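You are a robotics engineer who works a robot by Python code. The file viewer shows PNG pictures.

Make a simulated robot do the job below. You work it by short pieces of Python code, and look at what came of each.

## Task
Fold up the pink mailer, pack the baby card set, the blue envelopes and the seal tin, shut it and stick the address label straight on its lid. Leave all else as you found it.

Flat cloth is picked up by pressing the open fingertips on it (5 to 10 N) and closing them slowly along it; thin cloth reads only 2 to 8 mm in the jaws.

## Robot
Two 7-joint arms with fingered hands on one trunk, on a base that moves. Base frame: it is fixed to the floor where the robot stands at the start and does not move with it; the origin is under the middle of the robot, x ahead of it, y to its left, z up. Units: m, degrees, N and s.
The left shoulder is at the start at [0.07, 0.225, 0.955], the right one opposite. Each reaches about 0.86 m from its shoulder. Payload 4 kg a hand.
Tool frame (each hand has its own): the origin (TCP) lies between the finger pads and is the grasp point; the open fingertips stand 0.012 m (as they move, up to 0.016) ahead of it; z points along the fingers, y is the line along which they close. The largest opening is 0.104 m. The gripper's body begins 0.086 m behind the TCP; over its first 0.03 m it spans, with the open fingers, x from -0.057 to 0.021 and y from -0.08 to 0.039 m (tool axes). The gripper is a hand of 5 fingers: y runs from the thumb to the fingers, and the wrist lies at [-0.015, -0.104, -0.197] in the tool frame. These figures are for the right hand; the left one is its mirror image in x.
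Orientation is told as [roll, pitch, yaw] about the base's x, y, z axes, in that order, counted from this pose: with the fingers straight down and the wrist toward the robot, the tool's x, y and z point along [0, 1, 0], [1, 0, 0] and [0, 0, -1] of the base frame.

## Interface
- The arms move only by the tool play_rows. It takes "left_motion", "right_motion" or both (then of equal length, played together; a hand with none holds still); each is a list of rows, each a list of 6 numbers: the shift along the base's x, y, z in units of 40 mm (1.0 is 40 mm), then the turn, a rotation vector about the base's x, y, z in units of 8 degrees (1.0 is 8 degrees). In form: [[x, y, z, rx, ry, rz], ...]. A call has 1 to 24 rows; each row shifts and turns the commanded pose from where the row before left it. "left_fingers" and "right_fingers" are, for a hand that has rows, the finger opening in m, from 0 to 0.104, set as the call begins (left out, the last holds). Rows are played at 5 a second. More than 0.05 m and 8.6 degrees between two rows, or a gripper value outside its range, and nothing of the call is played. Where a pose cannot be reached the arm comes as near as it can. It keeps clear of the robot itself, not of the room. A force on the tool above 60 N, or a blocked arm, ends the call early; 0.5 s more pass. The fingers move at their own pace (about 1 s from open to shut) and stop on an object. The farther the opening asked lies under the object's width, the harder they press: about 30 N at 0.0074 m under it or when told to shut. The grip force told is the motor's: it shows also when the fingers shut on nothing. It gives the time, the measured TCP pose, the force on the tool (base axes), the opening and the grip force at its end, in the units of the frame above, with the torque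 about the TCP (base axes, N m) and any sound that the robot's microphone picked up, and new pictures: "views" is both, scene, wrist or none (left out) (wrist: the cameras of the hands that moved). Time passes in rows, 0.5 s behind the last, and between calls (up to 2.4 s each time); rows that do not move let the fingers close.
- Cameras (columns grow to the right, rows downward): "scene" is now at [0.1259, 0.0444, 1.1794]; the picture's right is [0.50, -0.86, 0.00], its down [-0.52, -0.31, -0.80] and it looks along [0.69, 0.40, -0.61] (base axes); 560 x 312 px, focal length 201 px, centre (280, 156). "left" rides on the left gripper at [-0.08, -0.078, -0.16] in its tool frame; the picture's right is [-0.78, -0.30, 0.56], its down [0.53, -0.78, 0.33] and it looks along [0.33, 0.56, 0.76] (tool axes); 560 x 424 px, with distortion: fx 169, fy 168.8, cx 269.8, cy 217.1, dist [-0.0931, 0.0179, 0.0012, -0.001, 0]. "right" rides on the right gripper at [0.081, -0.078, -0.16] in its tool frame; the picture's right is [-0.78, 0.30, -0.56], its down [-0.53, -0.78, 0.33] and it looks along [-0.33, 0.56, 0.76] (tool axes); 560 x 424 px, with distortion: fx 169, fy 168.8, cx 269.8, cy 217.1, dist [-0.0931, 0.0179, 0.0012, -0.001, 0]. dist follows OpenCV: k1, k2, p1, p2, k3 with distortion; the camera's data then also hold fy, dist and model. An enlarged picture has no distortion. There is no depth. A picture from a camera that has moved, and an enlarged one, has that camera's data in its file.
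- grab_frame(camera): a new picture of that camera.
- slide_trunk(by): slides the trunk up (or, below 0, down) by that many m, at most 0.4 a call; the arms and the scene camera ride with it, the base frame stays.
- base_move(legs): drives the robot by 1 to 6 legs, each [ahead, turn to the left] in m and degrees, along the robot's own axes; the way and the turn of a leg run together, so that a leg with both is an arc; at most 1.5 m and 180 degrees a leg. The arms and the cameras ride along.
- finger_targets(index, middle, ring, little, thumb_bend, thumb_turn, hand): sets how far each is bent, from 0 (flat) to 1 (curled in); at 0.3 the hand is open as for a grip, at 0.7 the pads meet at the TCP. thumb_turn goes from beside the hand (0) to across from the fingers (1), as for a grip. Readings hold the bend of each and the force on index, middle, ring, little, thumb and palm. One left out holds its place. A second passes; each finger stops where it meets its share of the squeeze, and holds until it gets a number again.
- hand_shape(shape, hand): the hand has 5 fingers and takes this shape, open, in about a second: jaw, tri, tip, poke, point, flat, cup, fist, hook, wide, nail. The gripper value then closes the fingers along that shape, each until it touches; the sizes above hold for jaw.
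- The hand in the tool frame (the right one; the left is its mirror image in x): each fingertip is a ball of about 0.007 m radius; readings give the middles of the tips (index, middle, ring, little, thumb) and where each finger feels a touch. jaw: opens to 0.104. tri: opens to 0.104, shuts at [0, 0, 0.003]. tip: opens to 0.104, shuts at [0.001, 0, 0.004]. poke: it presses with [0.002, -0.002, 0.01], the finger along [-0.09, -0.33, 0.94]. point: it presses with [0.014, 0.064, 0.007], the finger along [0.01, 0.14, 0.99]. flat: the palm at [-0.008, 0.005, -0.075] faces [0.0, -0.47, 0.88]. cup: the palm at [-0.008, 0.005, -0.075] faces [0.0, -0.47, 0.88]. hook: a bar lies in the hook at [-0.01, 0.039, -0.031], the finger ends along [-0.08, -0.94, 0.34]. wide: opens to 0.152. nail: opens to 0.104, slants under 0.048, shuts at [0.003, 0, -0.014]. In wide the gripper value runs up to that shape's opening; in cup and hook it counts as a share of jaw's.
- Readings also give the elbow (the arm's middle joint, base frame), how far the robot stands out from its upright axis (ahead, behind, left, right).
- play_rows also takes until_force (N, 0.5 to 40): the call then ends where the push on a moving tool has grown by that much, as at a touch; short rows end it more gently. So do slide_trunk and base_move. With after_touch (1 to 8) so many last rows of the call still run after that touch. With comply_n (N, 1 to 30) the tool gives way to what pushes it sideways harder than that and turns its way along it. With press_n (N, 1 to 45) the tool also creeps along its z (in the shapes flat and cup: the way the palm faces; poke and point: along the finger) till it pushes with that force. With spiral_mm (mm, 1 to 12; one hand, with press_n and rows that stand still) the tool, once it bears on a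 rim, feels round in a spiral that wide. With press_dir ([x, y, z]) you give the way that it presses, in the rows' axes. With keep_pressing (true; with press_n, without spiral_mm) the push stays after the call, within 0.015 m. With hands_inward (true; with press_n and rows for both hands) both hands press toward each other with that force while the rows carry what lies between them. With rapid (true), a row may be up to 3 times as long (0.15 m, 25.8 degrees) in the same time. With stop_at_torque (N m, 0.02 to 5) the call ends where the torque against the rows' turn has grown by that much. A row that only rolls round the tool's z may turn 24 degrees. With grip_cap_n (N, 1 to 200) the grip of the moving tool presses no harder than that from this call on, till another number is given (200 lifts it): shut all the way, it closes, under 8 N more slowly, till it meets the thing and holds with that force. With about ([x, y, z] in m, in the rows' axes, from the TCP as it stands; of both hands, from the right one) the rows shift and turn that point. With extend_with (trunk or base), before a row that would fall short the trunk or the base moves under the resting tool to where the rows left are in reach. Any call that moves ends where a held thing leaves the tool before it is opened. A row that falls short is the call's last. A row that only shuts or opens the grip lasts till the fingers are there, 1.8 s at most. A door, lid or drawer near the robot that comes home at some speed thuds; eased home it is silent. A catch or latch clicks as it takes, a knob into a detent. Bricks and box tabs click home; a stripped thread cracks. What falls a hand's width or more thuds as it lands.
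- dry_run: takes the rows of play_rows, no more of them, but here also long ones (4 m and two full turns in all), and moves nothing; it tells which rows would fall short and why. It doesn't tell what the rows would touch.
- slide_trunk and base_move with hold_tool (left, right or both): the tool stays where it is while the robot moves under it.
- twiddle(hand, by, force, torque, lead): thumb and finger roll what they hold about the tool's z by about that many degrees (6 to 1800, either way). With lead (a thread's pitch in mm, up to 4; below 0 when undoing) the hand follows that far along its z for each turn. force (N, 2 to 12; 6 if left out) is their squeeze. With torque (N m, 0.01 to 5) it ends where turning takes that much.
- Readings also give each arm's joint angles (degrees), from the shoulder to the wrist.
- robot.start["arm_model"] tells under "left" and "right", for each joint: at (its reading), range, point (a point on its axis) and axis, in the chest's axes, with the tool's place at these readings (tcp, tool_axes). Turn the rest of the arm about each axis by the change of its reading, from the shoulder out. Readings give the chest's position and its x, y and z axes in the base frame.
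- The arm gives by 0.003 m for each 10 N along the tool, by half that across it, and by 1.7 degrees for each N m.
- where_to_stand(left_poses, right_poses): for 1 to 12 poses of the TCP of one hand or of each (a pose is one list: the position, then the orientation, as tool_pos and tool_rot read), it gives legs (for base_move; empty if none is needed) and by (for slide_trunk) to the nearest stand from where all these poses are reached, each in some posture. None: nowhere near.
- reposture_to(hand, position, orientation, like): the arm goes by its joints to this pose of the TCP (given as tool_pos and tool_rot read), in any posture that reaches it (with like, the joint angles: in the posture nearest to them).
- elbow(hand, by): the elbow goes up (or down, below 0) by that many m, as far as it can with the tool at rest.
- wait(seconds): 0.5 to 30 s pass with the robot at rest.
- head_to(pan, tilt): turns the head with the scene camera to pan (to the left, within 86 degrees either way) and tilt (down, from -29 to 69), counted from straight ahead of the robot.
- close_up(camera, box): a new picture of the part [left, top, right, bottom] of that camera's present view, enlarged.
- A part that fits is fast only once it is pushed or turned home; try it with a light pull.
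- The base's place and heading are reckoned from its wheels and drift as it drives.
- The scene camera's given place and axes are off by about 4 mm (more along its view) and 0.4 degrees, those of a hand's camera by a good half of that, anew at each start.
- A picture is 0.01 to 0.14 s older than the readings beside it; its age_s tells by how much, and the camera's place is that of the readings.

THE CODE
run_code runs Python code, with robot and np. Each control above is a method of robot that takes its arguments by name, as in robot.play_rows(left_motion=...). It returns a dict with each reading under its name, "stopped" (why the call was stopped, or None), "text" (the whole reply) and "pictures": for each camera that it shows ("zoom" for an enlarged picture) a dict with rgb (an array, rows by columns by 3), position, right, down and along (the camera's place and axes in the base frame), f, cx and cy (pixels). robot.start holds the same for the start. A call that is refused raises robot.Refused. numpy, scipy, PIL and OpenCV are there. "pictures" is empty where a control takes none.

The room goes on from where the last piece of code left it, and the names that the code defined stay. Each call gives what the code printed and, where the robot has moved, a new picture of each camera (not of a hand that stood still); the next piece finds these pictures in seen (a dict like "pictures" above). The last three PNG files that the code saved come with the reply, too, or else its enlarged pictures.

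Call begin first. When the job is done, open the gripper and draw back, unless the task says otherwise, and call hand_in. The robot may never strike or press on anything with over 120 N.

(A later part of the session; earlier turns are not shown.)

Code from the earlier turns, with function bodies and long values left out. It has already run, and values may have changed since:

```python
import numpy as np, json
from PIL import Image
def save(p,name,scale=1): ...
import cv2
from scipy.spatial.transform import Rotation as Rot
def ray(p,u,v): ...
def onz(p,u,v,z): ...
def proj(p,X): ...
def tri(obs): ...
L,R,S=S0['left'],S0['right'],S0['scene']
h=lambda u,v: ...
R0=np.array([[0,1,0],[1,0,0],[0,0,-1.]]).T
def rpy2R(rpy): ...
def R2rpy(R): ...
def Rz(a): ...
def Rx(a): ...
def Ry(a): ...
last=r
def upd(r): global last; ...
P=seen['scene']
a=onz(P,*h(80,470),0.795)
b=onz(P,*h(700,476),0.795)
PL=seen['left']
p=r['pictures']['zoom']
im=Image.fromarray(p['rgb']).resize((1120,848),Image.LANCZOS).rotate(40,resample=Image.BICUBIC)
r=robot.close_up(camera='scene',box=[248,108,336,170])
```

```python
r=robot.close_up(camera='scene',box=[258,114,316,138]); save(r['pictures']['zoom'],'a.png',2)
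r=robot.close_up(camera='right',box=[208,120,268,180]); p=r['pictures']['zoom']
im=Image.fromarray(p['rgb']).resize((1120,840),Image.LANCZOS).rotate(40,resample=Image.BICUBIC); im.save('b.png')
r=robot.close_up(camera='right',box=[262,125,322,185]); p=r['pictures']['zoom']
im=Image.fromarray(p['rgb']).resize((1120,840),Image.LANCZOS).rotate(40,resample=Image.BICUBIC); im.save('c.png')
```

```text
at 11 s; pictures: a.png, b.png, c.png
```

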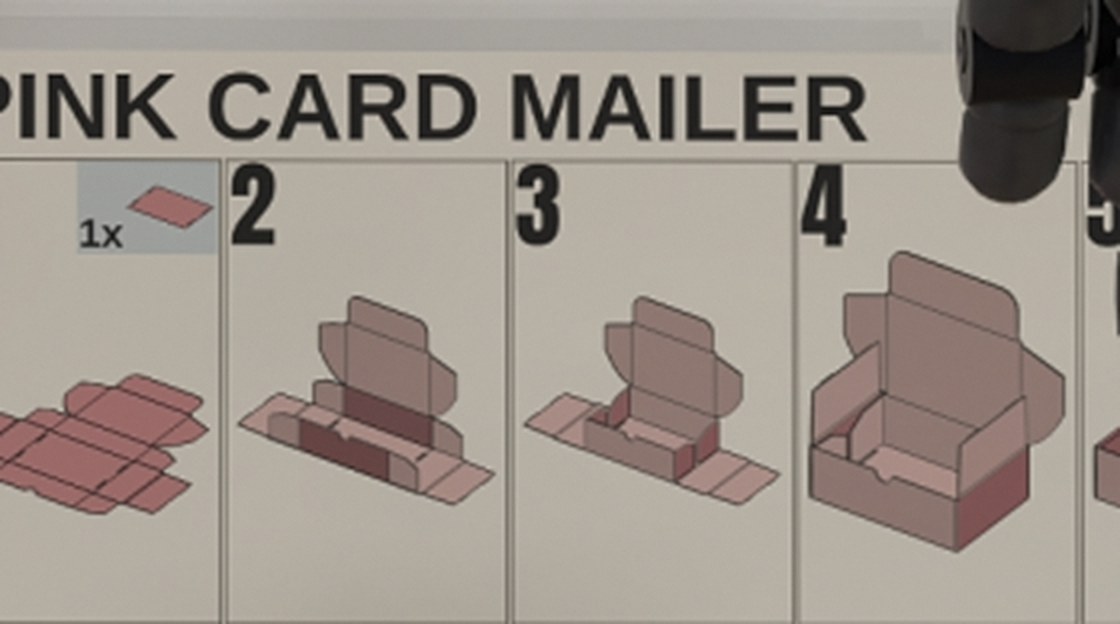

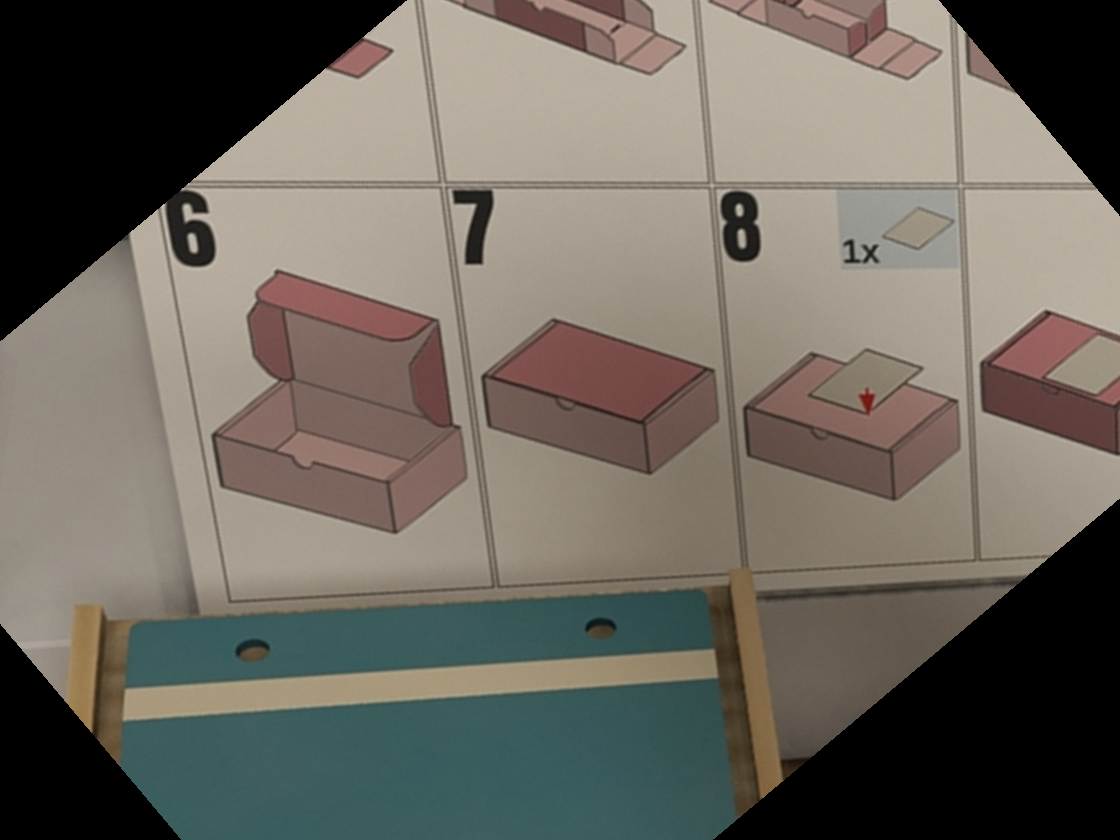

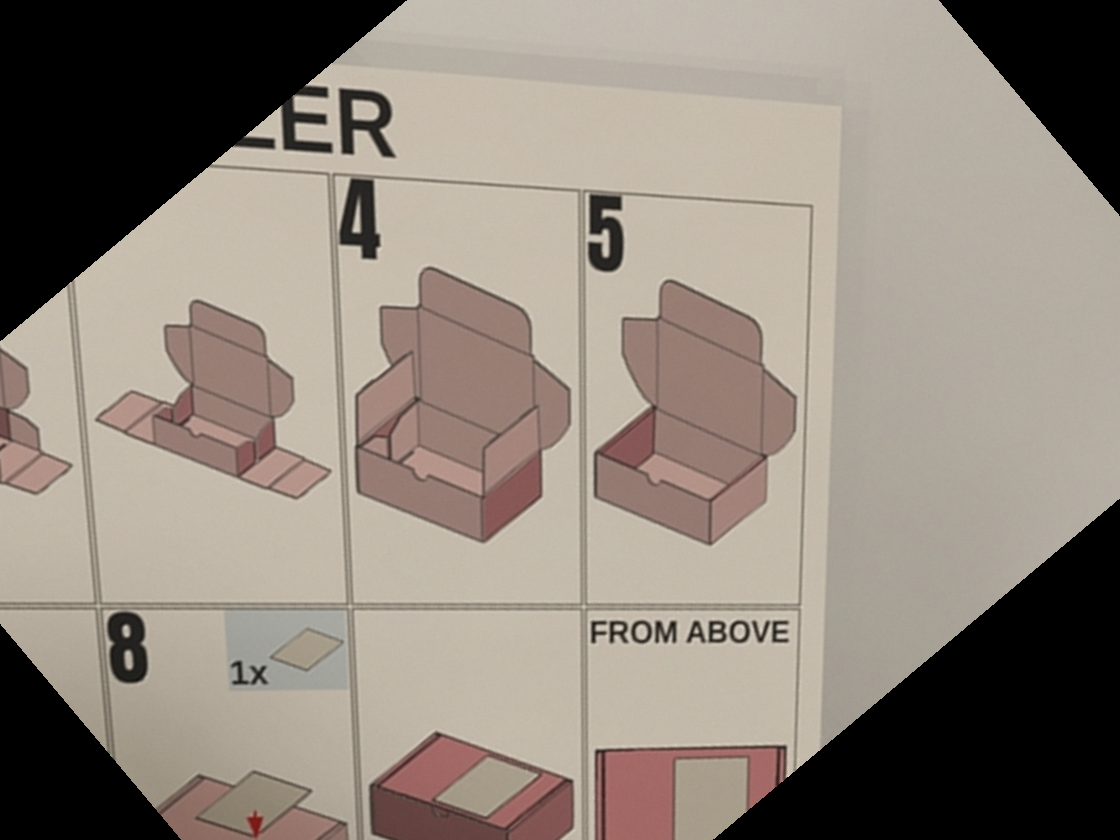

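```python
TH=-36.7
Q=Rz(TH)          # room -> base
def W2B(p): return Q@np.array(p,float)
def B2W(p): return Q.T@np.array(p,float)
def pose(hand,r=None):
    r=r or last
    return B2W(r[hand+'_tool_pos']), Q.T@rpy2R(r[hand+'_tool_rot'])
def camW(p):
    q=dict(p)
    for k in ('position','right','down','along'): q[k]=B2W(p[k])
    return q
def rotv(A,B): return Rot.from_matrix(B@A.T).as_rotvec(degrees=True)
def interp(p0,A,p1,B,n):
    rv=rotv(A,B)
    return [(p0+(p1-p0)*k/n, Rot.from_rotvec(rv*k/n,degrees=True).as_matrix()@A) for k in range(1,n+1)]
def nsteps(p0,A,p1,B,step,astep):
    return max(1,int(np.ceil(max(np.linalg.norm(p1-p0)/step,np.linalg.norm(rotv(A,B))/astep)-1e-6)))
def torows(p0,A,seq):
    rows=[]
    for p,B in seq:
        rows.append(list(map(float,np.r_[W2B(p-p0)/0.04,W2B(rotv(A,B))/8])));p0,A=p,B
    return rows
def status(r=None,hands=('left','right')):
    r=r or last
    for hd in hands:
        p,R=pose(hd,r)
        print(hd[0].upper(),'p',p.round(4),'rpy',R2rpy(R).round(1),'F',B2W(r[hd+'_wrist_force']).round(1),'w',r[hd+'_gripper_width'],'g',r[hd+'_grip_force'],'ff',r[hd+'_finger forces'],'q',np.round(r[hd+'_joint angles']).astype(int).tolist())
    extra=[l for l in r['text'].split('\n') if not any(l.startswith(k) for k in ('left_','right_','clock','trunk travel','robot x','stands out','chest','head pan'))]
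    if extra or r['stopped']: print('  >>',r['stopped'],extra)
def path(left=None,right=None,step=0.03,astep=7,quiet=False,dry=False,**kw):
    """left/right: lists of (pos,R) waypoints in the room frame (None keeps), equal length"""
    H={k:v for k,v in (('left',left),('right',right)) if v is not None}
    cur={k:pose(k) for k in H}; st=dict(cur); seq={k:[] for k in H}
    for i in range(len(next(iter(H.values())))):
        tg={k:(cur[k][0] if H[k][i][0] is None else np.array(H[k][i][0],float),cur[k][1] if H[k][i][1] is None else H[k][i][1]) for k in H}
        n=max(nsteps(*cur[k],*tg[k],step,astep) for k in H)
        for k in H: seq[k]+=interp(*cur[k],*tg[k],n); cur[k]=tg[k]
    rows={k:torows(*st[k],seq[k]) for k in H}
    N=len(next(iter(rows.values())))
    if dry:
        print(robot.dry_run(**{k+'_motion':rows[k][:24] for k in H})['text']); return
    for i in range(0,N,24):
        r=upd(robot.play_rows(**{k+'_motion':rows[k][i:i+24] for k in H},**kw))
        if r['stopped']: break
    if not quiet or r['stopped']: status(r,list(H))
    return r
def go(hand,p=None,R=None,**kw): return path(**{hand:[(p,R)]},**kw)
def rel(hand,d,**kw): return go(hand,pose(hand)[0]+np.array(d,float),**kw)
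status()
path(left=[([0.40,0.22,1.15],rpy2R([0,-20,0]))],right=[([0.40,-0.22,1.17],rpy2R([0,-20,0]))])
print(last['text'])
```

```text
L p [0.5105 0.3137 1.2511] rpy [-0.1 -0.1  0. ] F [-0.3 -0.4 -0.3] w 0.1038 g 0.1 ff [0.0, 0.0, 0.0, 0.1, 0.0, 0.0] q [72, 50, -24, 110, 63, -115, 34]
R p [ 0.5737 -0.0826  1.3279] rpy [0.  0.  0.1] F [-0.2 -0.5 -0.2] w 0.1037 g 0.1 ff [0.0, 0.1, 0.0, 0.0, 0.0, 0.1] q [98, 17, -49, 85, 56, -115, 50]
L p [0.433  0.2484 1.1822] rpy [ -0.1 -13.7   0.1] F [ 0.  -0.2  0.5] w 0.1038 g 0.0 ff [0.0, 0.1, 0.0, 0.1, 0.0, 0.1] q [60, 66, -30, 144, 60, -98, 60]
R p [ 0.4347 -0.1917  1.201 ] rpy [  0.3 -16.2  -0.2] F [0.2 0.  0.1] w 0.1036 g 0.1 ff [0.0, 0.1, 0.1, 0.0, 0.0, 0.0] q [94, 61, -65, 144, 61, -96, 77]
  >> None ['left hand out of reach, approached as far as the arm can: row 8 (row 8: joint 4 at its end (1 is at the shoulder); short by 0.018 m and 2.0 degrees)', "left joints allow a turn about the tool's z of: [240.0, 0.0]", "right joints allow a turn about the tool's z of: [90.0, -250.0]"]
clock: 12.8
left_tool_pos: [0.4956, -0.0596, 1.1822]
left_tool_rot: [-0.1, -13.7, -36.6]
left_wrist_force: [-0.1, -0.2, 0.5]
left_moment: [-0.02, 0.0, -0.01]
left_gripper_width: 0.1038
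left_grip_force: 0.0
left_shape: jaw
left_bend: [0.3, 0.3, 0.3, 0.3, 0.3, 0.97]
left_finger forces: [0.0, 0.1, 0.0, 0.1, 0.0, 0.1]
left_fingertips: [[-0.0056, 0.0582, 0.0028], [0.0108, 0.059, 0.0043], [0.0286, 0.06, -0.0006], [0.0425, 0.0569, -0.0195], [0.0, -0.0591, 0.0018]]
left_joint angles: [59.6, 65.7, -29.9, 143.8, 60.1, -98.2, 59.8]
left_elbow: [0.4758, 0.2978, 1.1944]
left hand out of reach, approached as far as the arm can: row 8 (row 8: joint 4 at its end (1 is at the shoulder); short by 0.018 m and 2.0 degrees)
right_tool_pos: [0.234, -0.4135, 1.201]
right_tool_rot: [0.3, -16.2, -36.9]
right_wrist_force: [0.2, -0.1, 0.1]
right_moment: [-0.03, -0.04, 0.02]
right_gripper_width: 0.1036
right_grip_force: 0.1
right_shape: jaw
right_bend: [0.3, 0.3, 0.3, 0.3, 0.3, 0.97]
right_finger forces: [0.0, 0.1, 0.1, 0.0, 0.0, 0.0]
right_fingertips: [[0.0063, 0.0585, 0.003], [-0.0108, 0.0588, 0.0039], [-0.0285, 0.0591, 0.0], [-0.0431, 0.0569, -0.0192], [-0.0001, -0.0589, 0.0017]]
right_joint angles: [93.7, 60.7, -64.6, 144.1, 61.3, -96.5, 76.8]
right_elbow: [-0.102, -0.5521, 1.2718]
left joints allow a turn about the tool's z of: [240.0, 0.0]
right joints allow a turn about the tool's z of: [90.0, -250.0]
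trunk travel left (down, up): [-0.749, 0.191]
robot x, y, heading: [0.0032, 0.0018, -36.7]
stands out: [0.504, 0.27, 0.596, 0.574]
chest position: [0.0002, 0.0004, 1.2538]
chest axes: [[0.8023, -0.5969, 0.0002], [0.5969, 0.8023, 0.0004], [-0.0004, -0.0002, 1.0]]
head pan, tilt: [-0.1, 30.0]
at 13 s; pictures: scene, right, left
```

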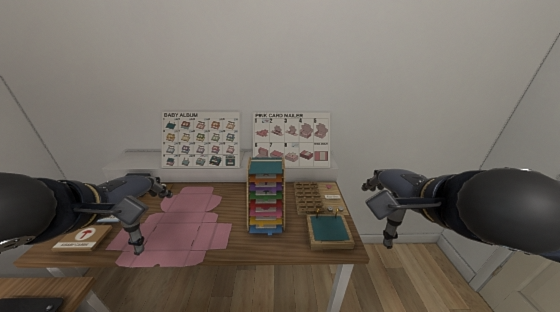

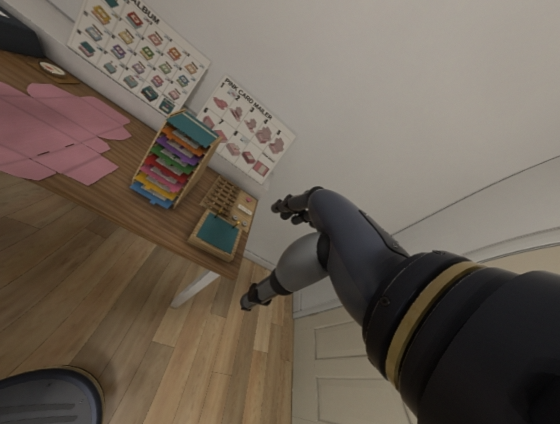

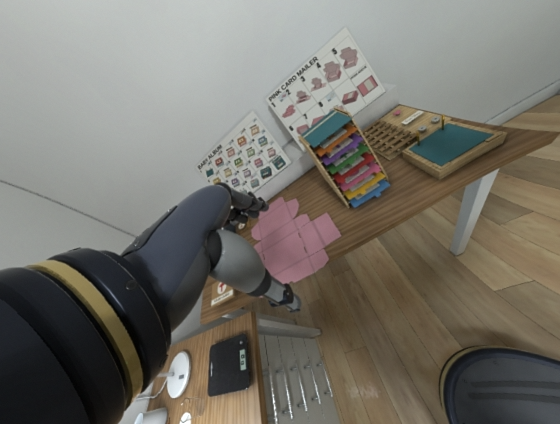

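```python
path(left=[([0.43,0.2,1.0],rpy2R([0,-30,0]))],right=[([0.43,-0.2,1.0],rpy2R([0,-30,0]))])
print(last['stands out'],B2W(last['left_elbow']),B2W(last['right_elbow']))
r=upd(robot.head_to(pan=70,tilt=20)); P2=r['pictures']['scene']
save(P2,'a.png',2)
```

```text
L p [0.4329 0.248  1.1797] rpy [ -0.1 -13.6   0.1] F [ 0.3 -0.4  0.2] w 0.1038 g 0.0 ff [0.0, 0.1, 0.1, 0.1, 0.0, 0.0] q [59, 66, -30, 144, 60, -98, 60]
R p [ 0.4359 -0.1916  1.2001] rpy [  0.3 -16.   -0.3] F [-0.6  0.4 -0.2] w 0.1036 g 0.0 ff [0.0, 0.1, 0.0, 0.1, 0.1, 0.1] q [94, 61, -65, 144, 61, -96, 77]
  >> None ['left hand out of reach, approached as far as the arm can: row 1 (row 1: joint 4 at its end (1 is at the shoulder); short by 0.026 m and 2.0 degrees)', 'right hand out of reach, approached as far as the arm can: row 1 (row 1: joint 4 at its end (1 is at the shoulder); short by 0.029 m and 2.0 degrees)', "left joints allow a turn about the tool's z of: [240.0, 0.0]", "right joints allow a turn about the tool's z of: [90.0, -250.0]"]
[0.506, 0.27, 0.596, 0.574] [0.2021 0.5262 1.1964] [ 0.2468 -0.5024  1.2736]
at 15 s; pictures: scene, a.png
```

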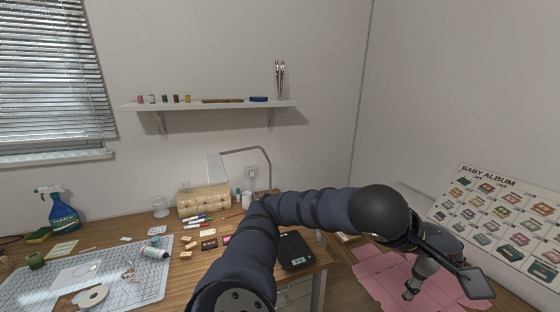

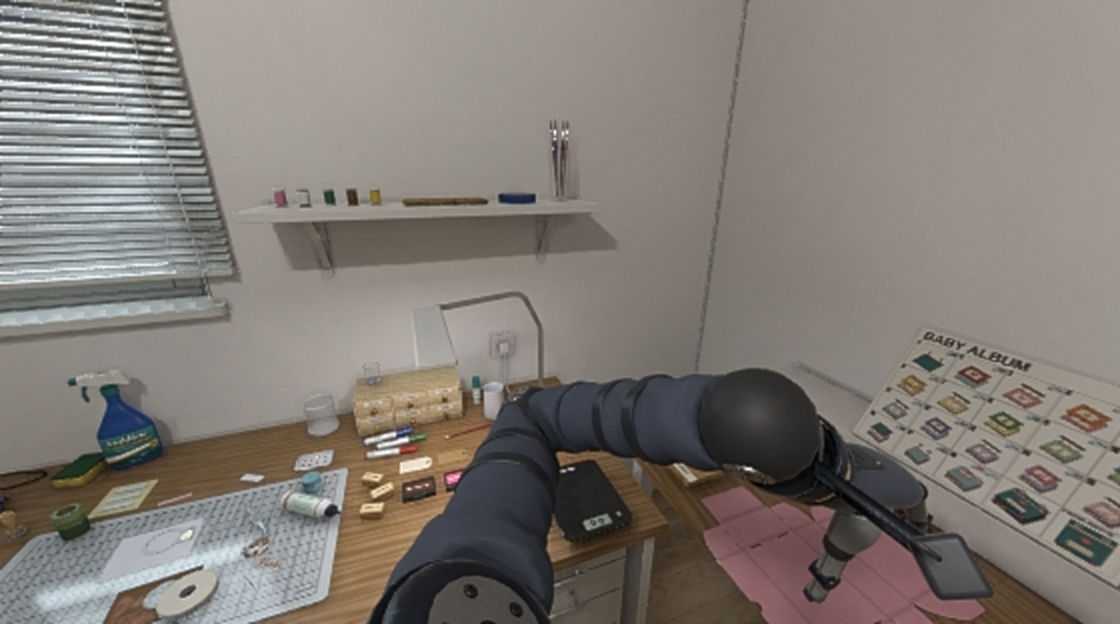

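```python
for a,b in [((417,366),(338,8)),((523,294),(487,8))]:
    X,e=tri([(P2,*h(*a)),(S,*h(*b))]);print(B2W(X),e)
AM=robot.start['arm_model']
def fk(hand,q):
    m=AM[hand];R=np.eye(3);t=np.zeros(3);pts=[];axs=[]
    for i in range(7):
        p=np.array(m['point'][i]);a=np.array(m['axis'][i]);a=a/np.linalg.norm(a)
        pts.append(R@p+t);axs.append(R@a)
        Ri=Rot.from_rotvec(a*np.radians(q[i]-m['at'][i])).as_matrix()
        t=R@(p-Ri@p)+t;R=R@Ri
    return R@np.array(m['tcp'])+t,R@np.array(m['tool_axes']).T,np.array(pts),np.array(axs)
def chest(r=None):
    r=r or last
    return B2W(r['chest position']),Q.T@np.array(r['chest axes']).T
for hd in ('left','right'):
    c,C=chest();p,R,pts,ax=fk(hd,last[hd+'_joint angles']);print(c+C@p,pose(hd)[0],R2rpy(C@R));print(c+pts@C.T)
from scipy.optimize import least_squares
def ik(hand,p,R,q0=None,ch=None,wq=2e-4):
    c,C=ch or chest();pl=C.T@(np.array(p)-c);Rl=C.T@R
    rg=np.array(AM[hand]['range']);q0=np.clip(np.array(q0 if q0 is not None else last[hand+'_joint angles'],float),rg[:,0]+1.1,rg[:,1]-1.1)
    def f(q):
        a,B,_,_=fk(hand,q);return np.r_[a-pl,np.radians(rotv(B,Rl))*0.2,wq*np.radians(q-q0)]
    s=least_squares(f,q0,bounds=(rg[:,0]+1,rg[:,1]-1),x_scale=50,max_nfev=60)
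    e=f(s.x);return s.x,np.linalg.norm(e[:3]),np.degrees(np.linalg.norm(e[3:6])/0.2)
path(left=[([0.47,0.25,1.15],None),([0.45,0.2,1.0],rpy2R([0,-30,0]))],right=[([0.47,-0.2,1.16],None),([0.45,-0.2,1.0],rpy2R([0,-30,0]))])
print(last['stands out'],B2W(last['left_elbow']),B2W(last['right_elbow']))
```

```text
[0.0634 0.7641 1.1776] [0.0021, 0.0021]
[0.3419 1.1138 1.1761] [0.0036, 0.0036]
[0.4337 0.2494 1.1801] [0.4329 0.2481 1.1796] [  0.0561 -13.6817  -0.0426]
[[0.0699 0.1559 1.2539]
 [0.0698 0.2259 1.2539]
 [0.105  0.316  1.2331]
 [0.2035 0.5223 1.1948]
 [0.2419 0.4448 1.2474]
 [0.2855 0.2643 1.347 ]
 [0.3281 0.2642 1.3122]]
[ 0.4359 -0.1911  1.1995] [ 0.4361 -0.1913  1.2002] [  0.3048 -15.9337  -0.2871]
[[ 0.0701 -0.1541  1.2539]
 [ 0.0702 -0.2241  1.2539]
 [ 0.1188 -0.3103  1.2568]
 [ 0.2474 -0.5026  1.2732]
 [ 0.2705 -0.41    1.3066]
 [ 0.2813 -0.2064  1.3605]
 [ 0.3252 -0.2064  1.3273]]
L p [0.466  0.2374 1.1082] rpy [  0.1 -18.4  -0.1] F [ 0.1 -0.2 -0.3] w 0.1038 g 0.1 ff [0.0, 0.0, 0.1, 0.0, 0.1, 0.0] q [45, 65, -38, 144, 36, -86, 62]
R p [ 0.469  -0.202   1.1256] rpy [ -0.2 -18.8  -0.1] F [ 0.6  0.6 -0.2] w 0.1036 g 0.0 ff [0.0, 0.0, 0.0, 0.0, 0.0, 0.0] q [80, 64, -74, 144, 39, -86, 78]
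  >> None ['left hand out of reach, approached as far as the arm can: row 4 (row 4: joint 4 at its end (1 is at the shoulder); short by 0.009 m and 1.0 degrees)', 'right hand out of reach, approached as far as the arm can: row 4 (row 4: joint 4 at its end (1 is at the shoulder); short by 0.018 m and 2.0 degrees)', "left joints allow a turn about the tool's z of: [250.0, 0.0]", "right joints allow a turn about the tool's z of: [80.0, -250.0]"]
[0.537, 0.27, 0.592, 0.58] [0.1854 0.5185 1.1596] [ 0.2307 -0.512   1.2341]
at 17 s; pictures: scene, right, left
```

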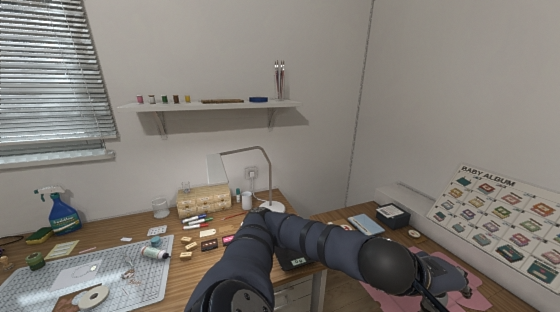

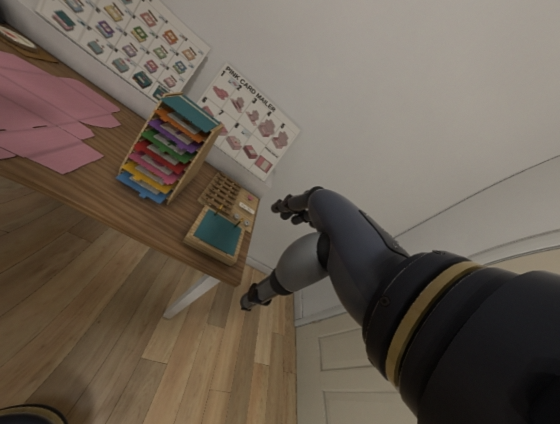

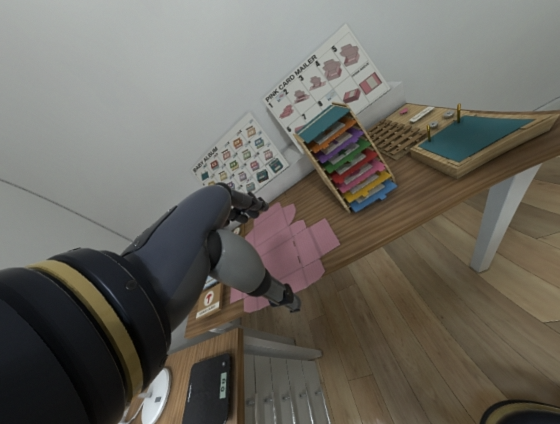

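```python
print([B2W(onz(P2,*h(*uv),1.178)) for uv in [(414,308),(441,306),(455,364),(418,367)]])
r=upd(robot.elbow(hand='left',by=-0.15));status()
print(last['stands out'],B2W(last['left_elbow']),B2W(last['right_elbow']))
r=upd(robot.head_to(pan=-85,tilt=35)); save(r['pictures']['scene'],'a.png',2)
```

```text
[array([0.0624, 1.0872, 1.178 ]), array([0.126, 1.08 , 1.178]), array([0.1244, 0.7485, 1.178 ]), array([0.0628, 0.759 , 1.178 ])]
L p [0.4675 0.2361 1.1077] rpy [ -0.  -18.4  -0.1] F [ 0.  -0.2 -0.4] w 0.1038 g 0.1 ff [0.1, 0.1, 0.1, 0.1, 0.0, 0.1] q [25, 31, -7, 144, 24, -106, 30]
R p [ 0.469  -0.2026  1.1259] rpy [ -0.2 -18.9  -0.1] F [-0.4  0.2  0.2] w 0.1036 g 0.1 ff [0.0, 0.0, 0.0, 0.0, 0.0, 0.1] q [82, 64, -74, 144, 40, -86, 78]
[0.537, 0.27, 0.467, 0.58] [0.2058 0.3969 1.0052] [ 0.2313 -0.5131  1.2346]
at 21 s; pictures: scene, a.png
```

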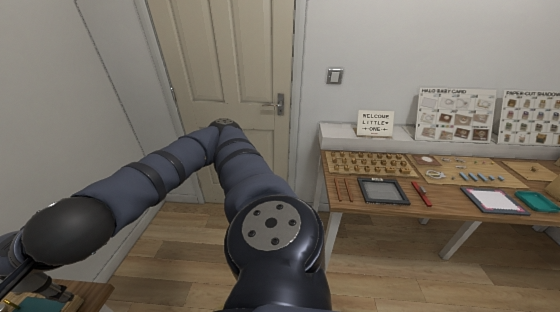

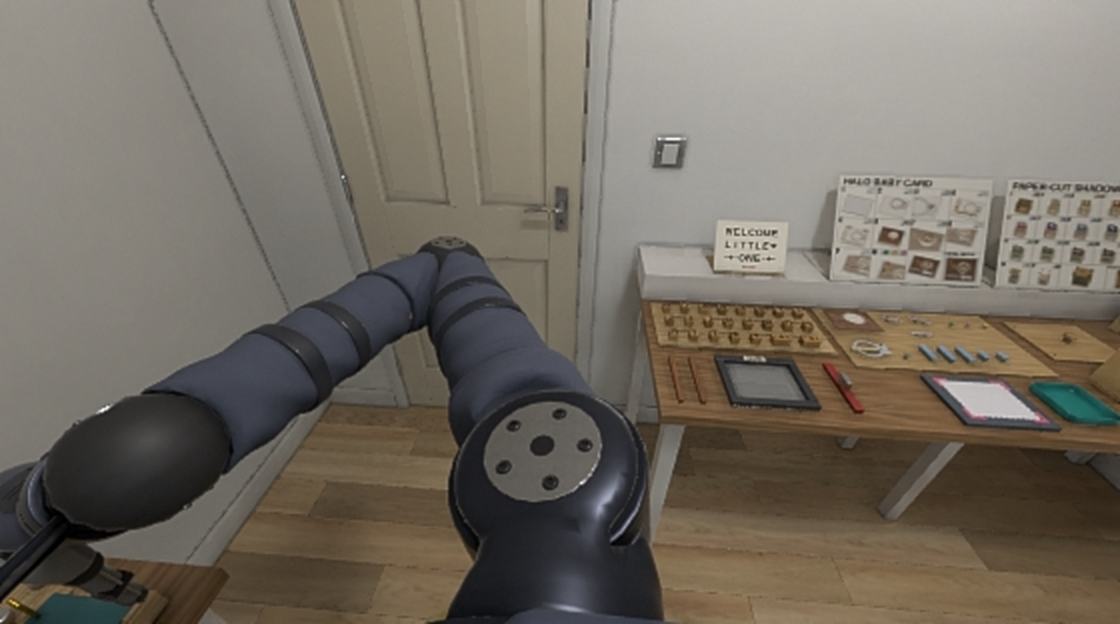

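```python
r=upd(robot.base_move(legs=[[0,-108],[-0.32,0],[0,108]]))
print(r['stopped'],r['robot x, y, heading'],chest())
r=upd(robot.head_to(pan=12,tilt=48));status()
save(r['pictures']['scene'],'a.png',2)
```

```text
None [0.2636, 0.1864, -38.2] (array([0.1008, 0.3031, 1.2542]), array([[ 0.9996,  0.0268,  0.0001],
       [-0.0268,  0.9996,  0.0002],
       [-0.0001, -0.0002,  1.    ]]))
L p [0.5742 0.5271 1.1074] rpy [  0.2 -18.4  -1.7] F [-0.8  0.2  0.4] w 0.1038 g 0.0 ff [0.0, 0.0, 0.0, 0.1, 0.0, 0.1] q [25, 32, -7, 144, 24, -105, 30]
R p [0.5629 0.0885 1.1254] rpy [ -0.2 -18.8  -1.2] F [ 0.4  0.1 -0.1] w 0.1036 g 0.0 ff [0.0, 0.0, 0.1, 0.1, 0.0, 0.0] q [82, 64, -74, 144, 40, -85, 77]
at 34 s; pictures: scene, right, left, a.png
```

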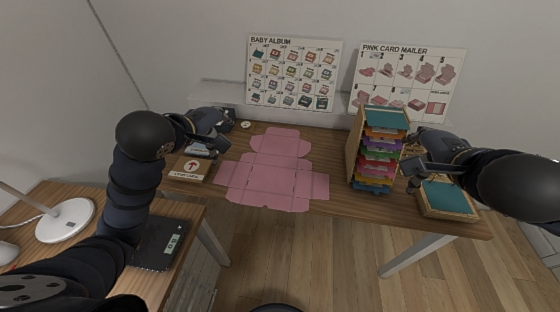

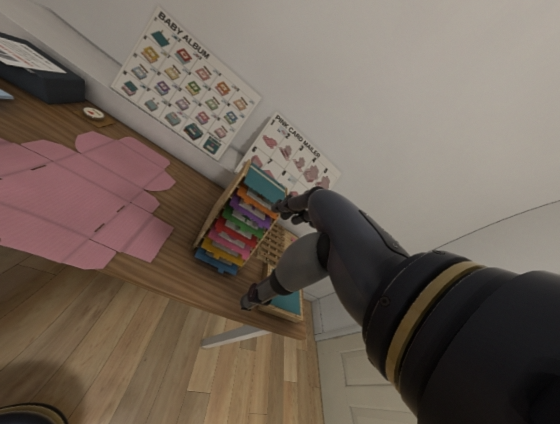

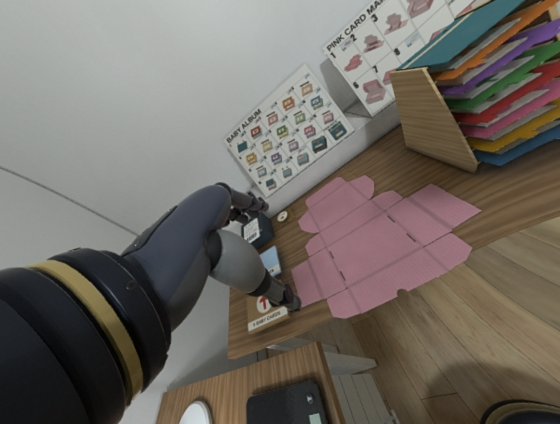

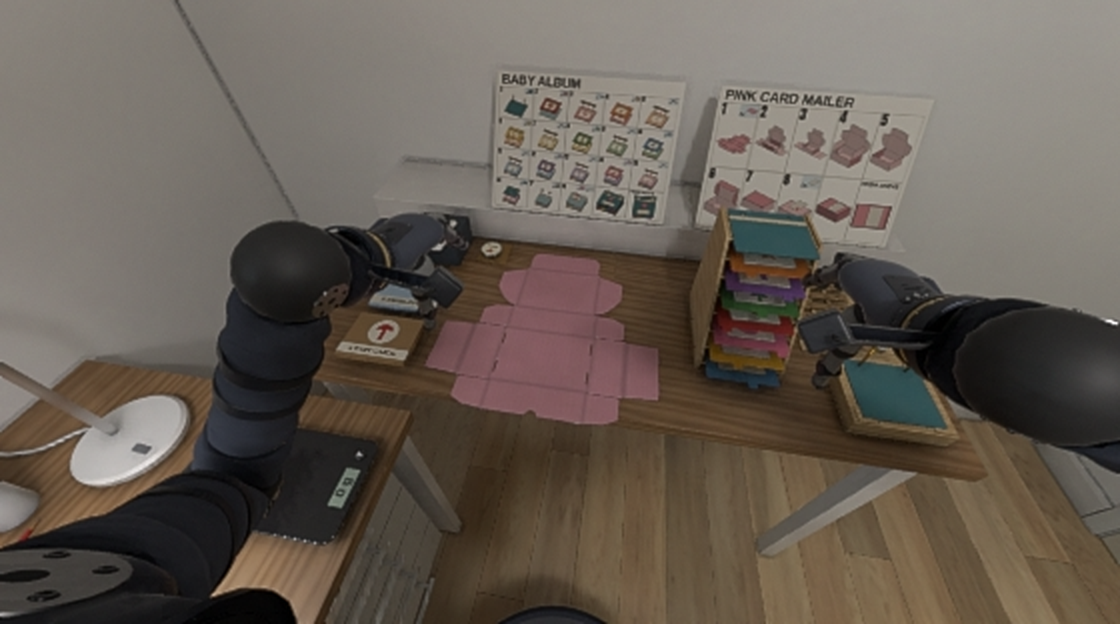

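```python
from PIL import ImageDraw
def zoom(cam,box):
    return camW(robot.close_up(camera=cam,box=[int(b) for b in box])['pictures']['zoom'])
def frame(cam): return camW(robot.grab_frame(camera=cam)['pictures'][cam])
def zoom_at(cam,X,half,base=None):
    p=base or frame(cam);u,v=proj(p,X)[0];H,Wd=p['rgb'].shape[:2];hh=half*H/Wd
    return zoom(cam,[max(0,u-half),max(0,v-hh),min(Wd,u+half),min(H,v+hh)])
def rect(ps,z,u0,u1,v0,v1,res=0.0006,grid=0.05,name=None):
    # top view: up = +u, left = +v
    if isinstance(ps,dict): ps=[ps]
    us=np.arange(u1,u0,-res);vs=np.arange(v1,v0,-res)
    U,V=np.meshgrid(us,vs,indexing='ij');X=np.stack([U.ravel(),V.ravel(),np.full(U.size,z)],1)
    out=np.zeros(U.shape+(3,),'uint8')
    for p in ps:
        uv=proj(p,X).reshape(U.shape+(2,)).astype('float32')
        im=cv2.remap(p['rgb'],uv[...,0],uv[...,1],cv2.INTER_CUBIC)
        Hh,Ww=p['rgb'].shape[:2];m=(uv[...,0]>0)&(uv[...,0]<Ww-1)&(uv[...,1]>0)&(uv[...,1]<Hh-1)
        out[m]=im[m]
    im=Image.fromarray(out);d=ImageDraw.Draw(im,'RGBA')
    if grid:
        for u in np.arange(np.ceil(u0/grid)*grid,u1,grid):
            y=(u1-u)/res;d.line([(0,y),(im.width,y)],fill=(0,255,255,60));d.text((2,y),'%.2f'%u,fill=(255,255,0,255))
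        for v in np.arange(np.ceil(v0/grid)*grid,v1,grid):
            x=(v1-v)/res;d.line([(x,0),(x,im.height)],fill=(0,255,255,60));d.text((x+2,2),'%.2f'%v,fill=(255,255,0,255))
    if name: im.save(name)
    return im
Z1=zoom('scene',[205,120,340,220]);save(Z1,'a.png',2)
ZL=zoom('left',[285,170,490,325]);
rect(Z1,0.798,0.54,1.12,0.15,0.75,name='b.png');rect(ZL,0.798,0.54,1.12,0.15,0.75,name='c.png')
print({k:v for k,v in Z1.items() if k!='rgb'})
```

```text
{'position': array([0.2289, 0.3155, 1.4626]), 'right': array([ 0.1777, -0.9841, -0.0001]), 'down': array([-0.7322, -0.1322, -0.6681]), 'along': array([ 0.6575,  0.1188, -0.7441]), 'f': 627.1, 'cx': 303.4, 'cy': 112.3, 'age_s': 0.046}
at 34 s; pictures: a.png, b.png, c.png
```

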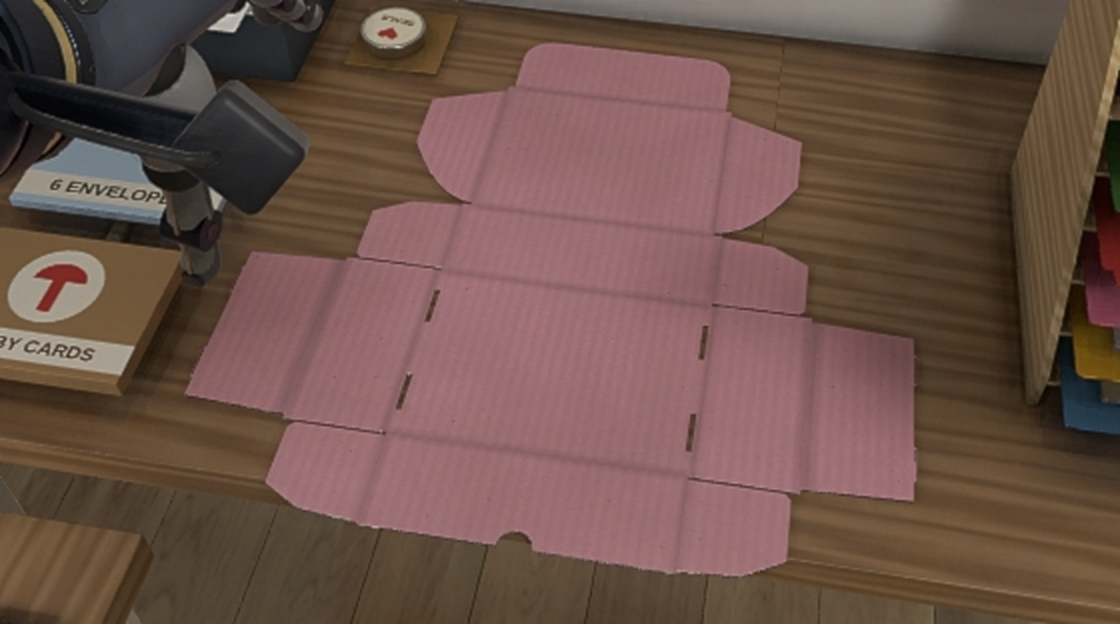

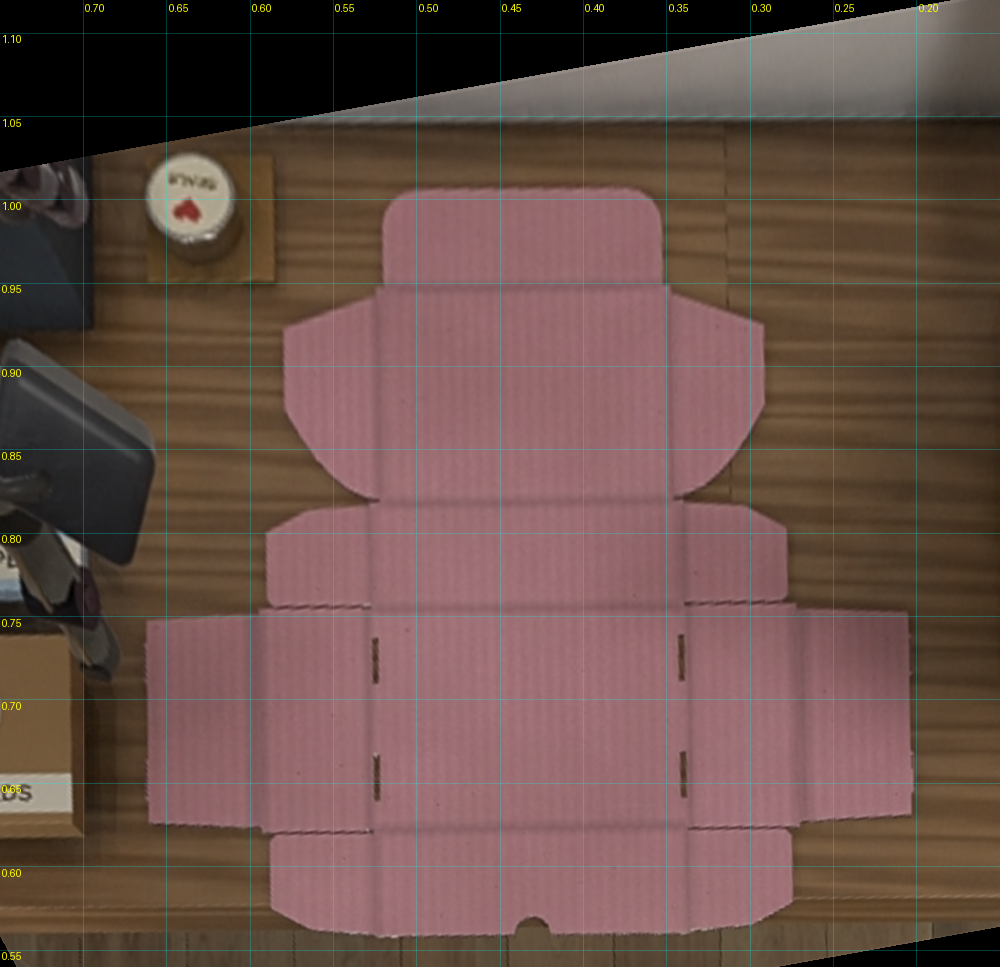

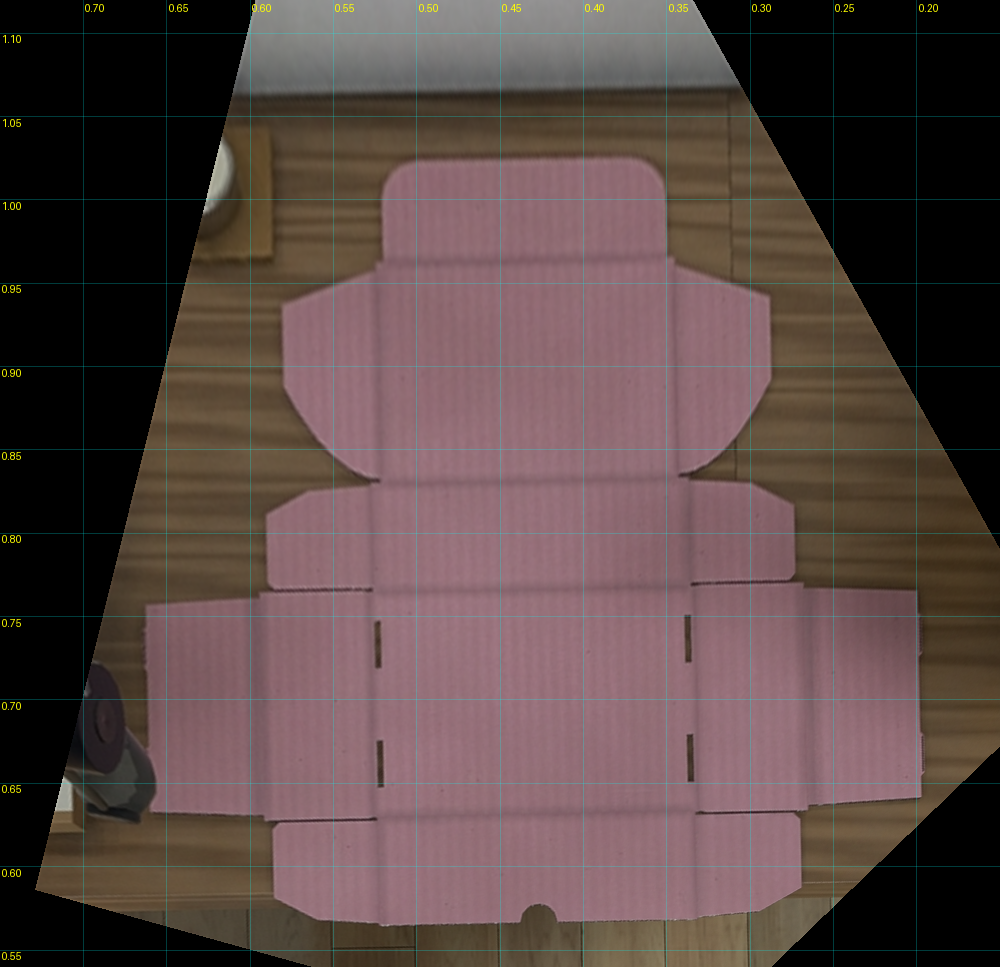

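```python
path(left=[([0.66,0.62,1.08],rpy2R([0,-20,0]))],right=[([0.60,0.28,1.14],None)])
path(right=[([0.66,0.33,1.0],rpy2R([0,0,45]))])
ims=[]
for sh in ['poke','point','nail','tip','flat','hook']:
    r=upd(robot.hand_shape(shape=sh,hand='right'))
    print(sh,r['right_bend'],r['right_fingertips'],r['right_gripper_width'])
    z=zoom_at('scene',pose('right')[0]+[0,0,0.06],55);ims.append(z['rgb'])
Image.fromarray(np.vstack([np.hstack(ims[i:i+2]) for i in (0,2,4)])).save('a.png')
```

```text
L p [0.6608 0.6203 1.0805] rpy [ -0.1 -19.9   0. ] F [-0.5  0.7  0.6] w 0.1038 g 0.1 ff [0.0, 0.0, 0.1, 0.0, 0.1, 0.1] q [20, 36, 4, 124, 30, -84, 18]
R p [0.6001 0.2823 1.1393] rpy [ -0.3 -18.7  -1.3] F [-0.5 -1.  -0.8] w 0.1036 g 0.1 ff [0.0, 0.1, 0.0, 0.1, 0.1, 0.1] q [86, 21, -79, 124, 35, -106, 88]
  >> None ["left joints allow a turn about the tool's z of: [210.0, -110.0]", "right joints allow a turn about the tool's z of: [80.0, -250.0]"]
R p [0.6606 0.3267 0.9993] rpy [ 0.2 -0.6 45.1] F [-0.1 -0.1 -0.2] w 0.1036 g 0.2 ff [0.0, 0.0, 0.1, 0.0, 0.1, 0.0] q [79, 23, -85, 94, 63, -58, 29]
  >> None ["right joints allow a turn about the tool's z of: [150.0, -110.0]"]
poke [0.65, 0.89, 0.92, 0.92, 1.0, 0.93] [[0.002, 0.0065, 0.0047], [-0.0088, -0.0037, -0.0417], [-0.0247, -0.0068, -0.0495], [-0.0387, -0.0091, -0.0564], [0.0112, 0.0019, -0.0386]] 0.0
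point [0.26, 0.98, 0.97, 0.97, 1.0, 0.59] [[0.0143, 0.0659, -0.0017], [-0.0093, -0.0082, -0.0547], [-0.0249, -0.0107, -0.0578], [-0.0376, -0.0097, -0.0624], [0.0181, 0.0327, -0.0274]] 0.0
nail [0.3, 0.93, 0.96, 0.97, 0.32, 0.96] [[-0.0005, 0.0573, 0.002], [-0.0093, -0.0042, -0.0467], [-0.025, -0.0087, -0.0567], [-0.0373, -0.0097, -0.0631], [0.0021, -0.0546, 0.0033]] 0.0991
tip [0.3, 0.93, 0.95, 0.96, 0.33, 0.97] [[-0.0005, 0.0573, 0.002], [-0.0093, -0.0042, -0.0467], [-0.025, -0.0065, -0.0552], [-0.0356, -0.0086, -0.0617], [0.0003, -0.0589, 0.002]] 0.0987
flat [0.01, 0.03, 0.08, 0.16, 0.33, 0.1] [[0.0114, 0.0928, -0.0207], [-0.0105, 0.1026, -0.0159], [-0.0317, 0.0891, -0.016], [-0.0561, 0.0662, -0.0274], [0.047, 0.053, -0.0455]] 0.0
hook [0.58, 0.51, 0.53, 0.61, 0.75, 0.12] [[0.0085, 0.033, -0.0166], [-0.01, 0.0384, -0.0094], [-0.0279, 0.0358, -0.0133], [-0.0468, 0.0254, -0.0279], [0.0493, 0.0496, -0.0421]] 0.04
at 45 s; pictures: scene, right, left, a.png
```

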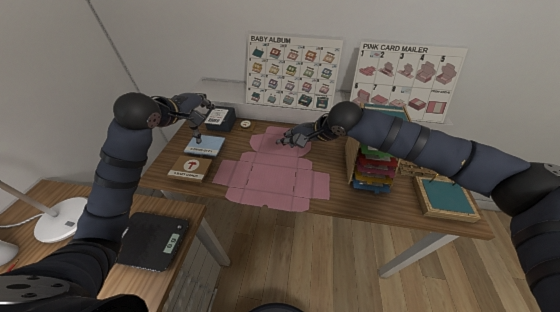

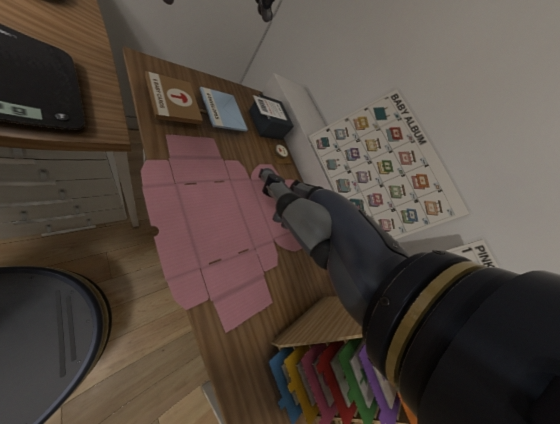

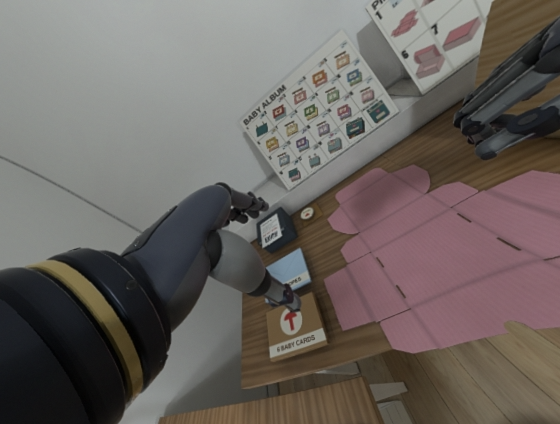

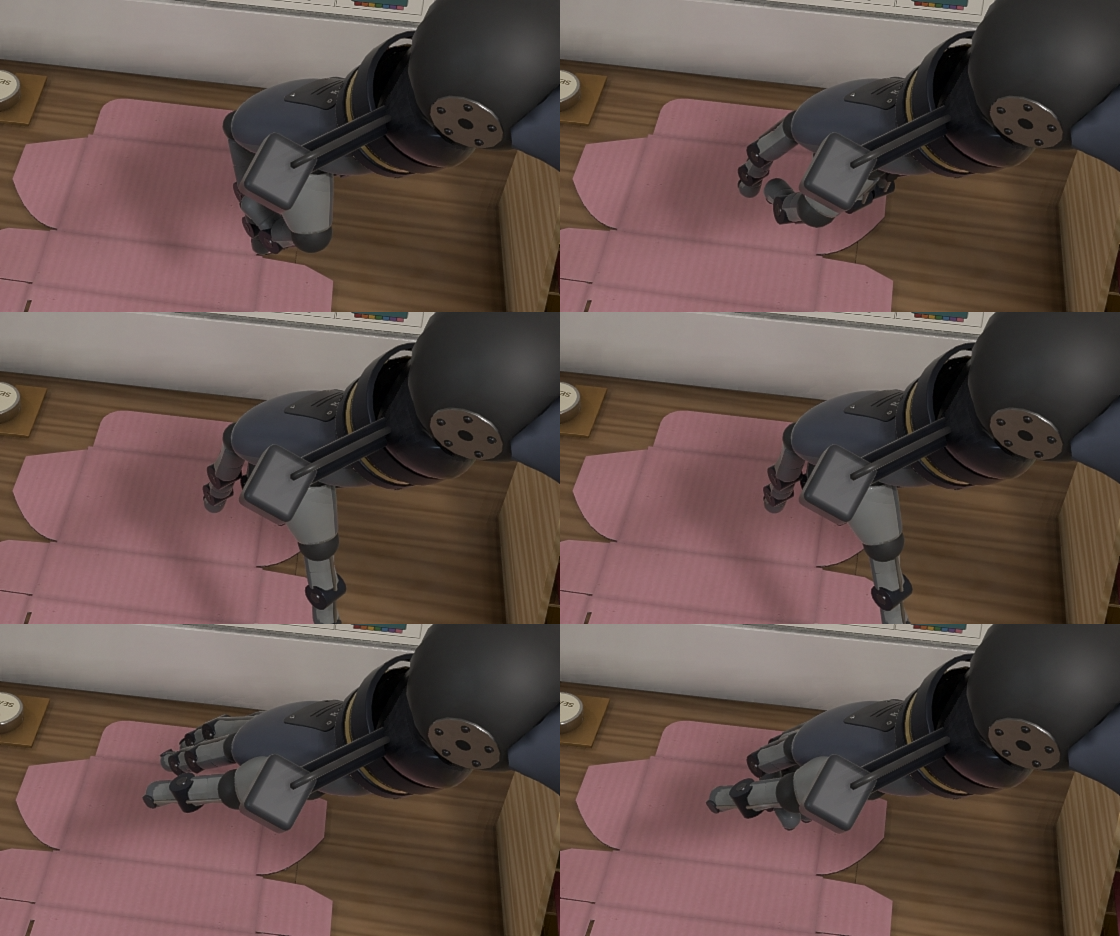

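```python
def mkR(z,y):
    z=np.array(z,float);z/=np.linalg.norm(z);y=np.array(y,float);y-=z*(y@z);y/=np.linalg.norm(y)
    return np.stack([np.cross(y,z),y,z],1)
up=np.array([0.5,0,0.866]);lf=np.array([0,1.,0])
Rs=mkR(lf*0.85-up*0.5,up*0.85+lf*0.5)
print(ik('right',[0.62,0.42,1.15],Rs))
path(right=[([0.64,0.36,1.12],None),([0.62,0.42,1.15],Rs)])
def toolview(p,hand,x=0.0,res=0.0005,plane='yz'):
    P_,R_=pose(hand)
    ys=np.arange(-0.13,0.13,res);zs=np.arange(-0.22,0.03,res)
    Zs,Ys=np.meshgrid(zs,ys,indexing='ij')
    T=np.stack([np.full(Ys.size,x),Ys.ravel(),Zs.ravel()],1) if plane=='yz' else np.stack([Ys.ravel(),np.full(Ys.size,x),Zs.ravel()],1)
    uv=proj(p,P_+T@R_.T).reshape(Ys.shape+(2,)).astype('float32')
    im=Image.fromarray(cv2.remap(p['rgb'],uv[...,0],uv[...,1],cv2.INTER_CUBIC));d=ImageDraw.Draw(im,'RGBA')
    for y in np.arange(-0.12,0.13,0.02):
        X=(y+0.13)/res;d.line([(X,0),(X,im.height)],fill=(0,255,255,70));d.text((X+1,0),'%d'%round(y*1000),fill=(255,255,0,255))
    for z in np.arange(-0.2,0.03,0.02):
        Y=(z+0.22)/res;d.line([(0,Y),(im.width,Y)],fill=(0,255,255,70));d.text((0,Y),'%d'%round(z*1000),fill=(255,255,0,255))
    for t in last[hand+'_fingertips']:
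        X=((t[1] if plane=='yz' else t[0])+0.13)/res;Y=(t[2]+0.22)/res;d.ellipse([X-3,Y-3,X+3,Y+3],fill=(255,0,0,255))
    return np.array(im)
r=upd(robot.head_to(pan=5,tilt=35))
ims=[]
for sh in ['poke','point','jaw','flat']:
    r=upd(robot.hand_shape(shape=sh,hand='right'))
    P_,R_=pose('right')
    z=zoom_at('scene',P_+R_@[0,-0.01,-0.09],100);ims.append(toolview(z,'right'))
Image.fromarray(np.vstack([np.hstack(ims[i:i+2]) for i in (0,2)])).save('a.png')
```

```text
(array([ 49.7637,  14.2668, -45.8217,  85.0638, 120.2675, -43.767 ,
       -34.7898]), np.float64(1.2826875724734873e-05), np.float64(0.0027239273915353954))
R p [0.6227 0.4214 1.1511] rpy [ 48.3 -48.1  49.9] F [-0.5  0.7 -0.2] w 0.0397 g 0.0 ff [0.0, 0.1, 0.0, 0.1, 0.0, 0.1] q [50, 14, -46, 85, 120, -44, -34]
  >> None ["right joints allow a turn about the tool's z of: [20.0, -100.0]"]
at 55 s; pictures: scene, right, a.png
```

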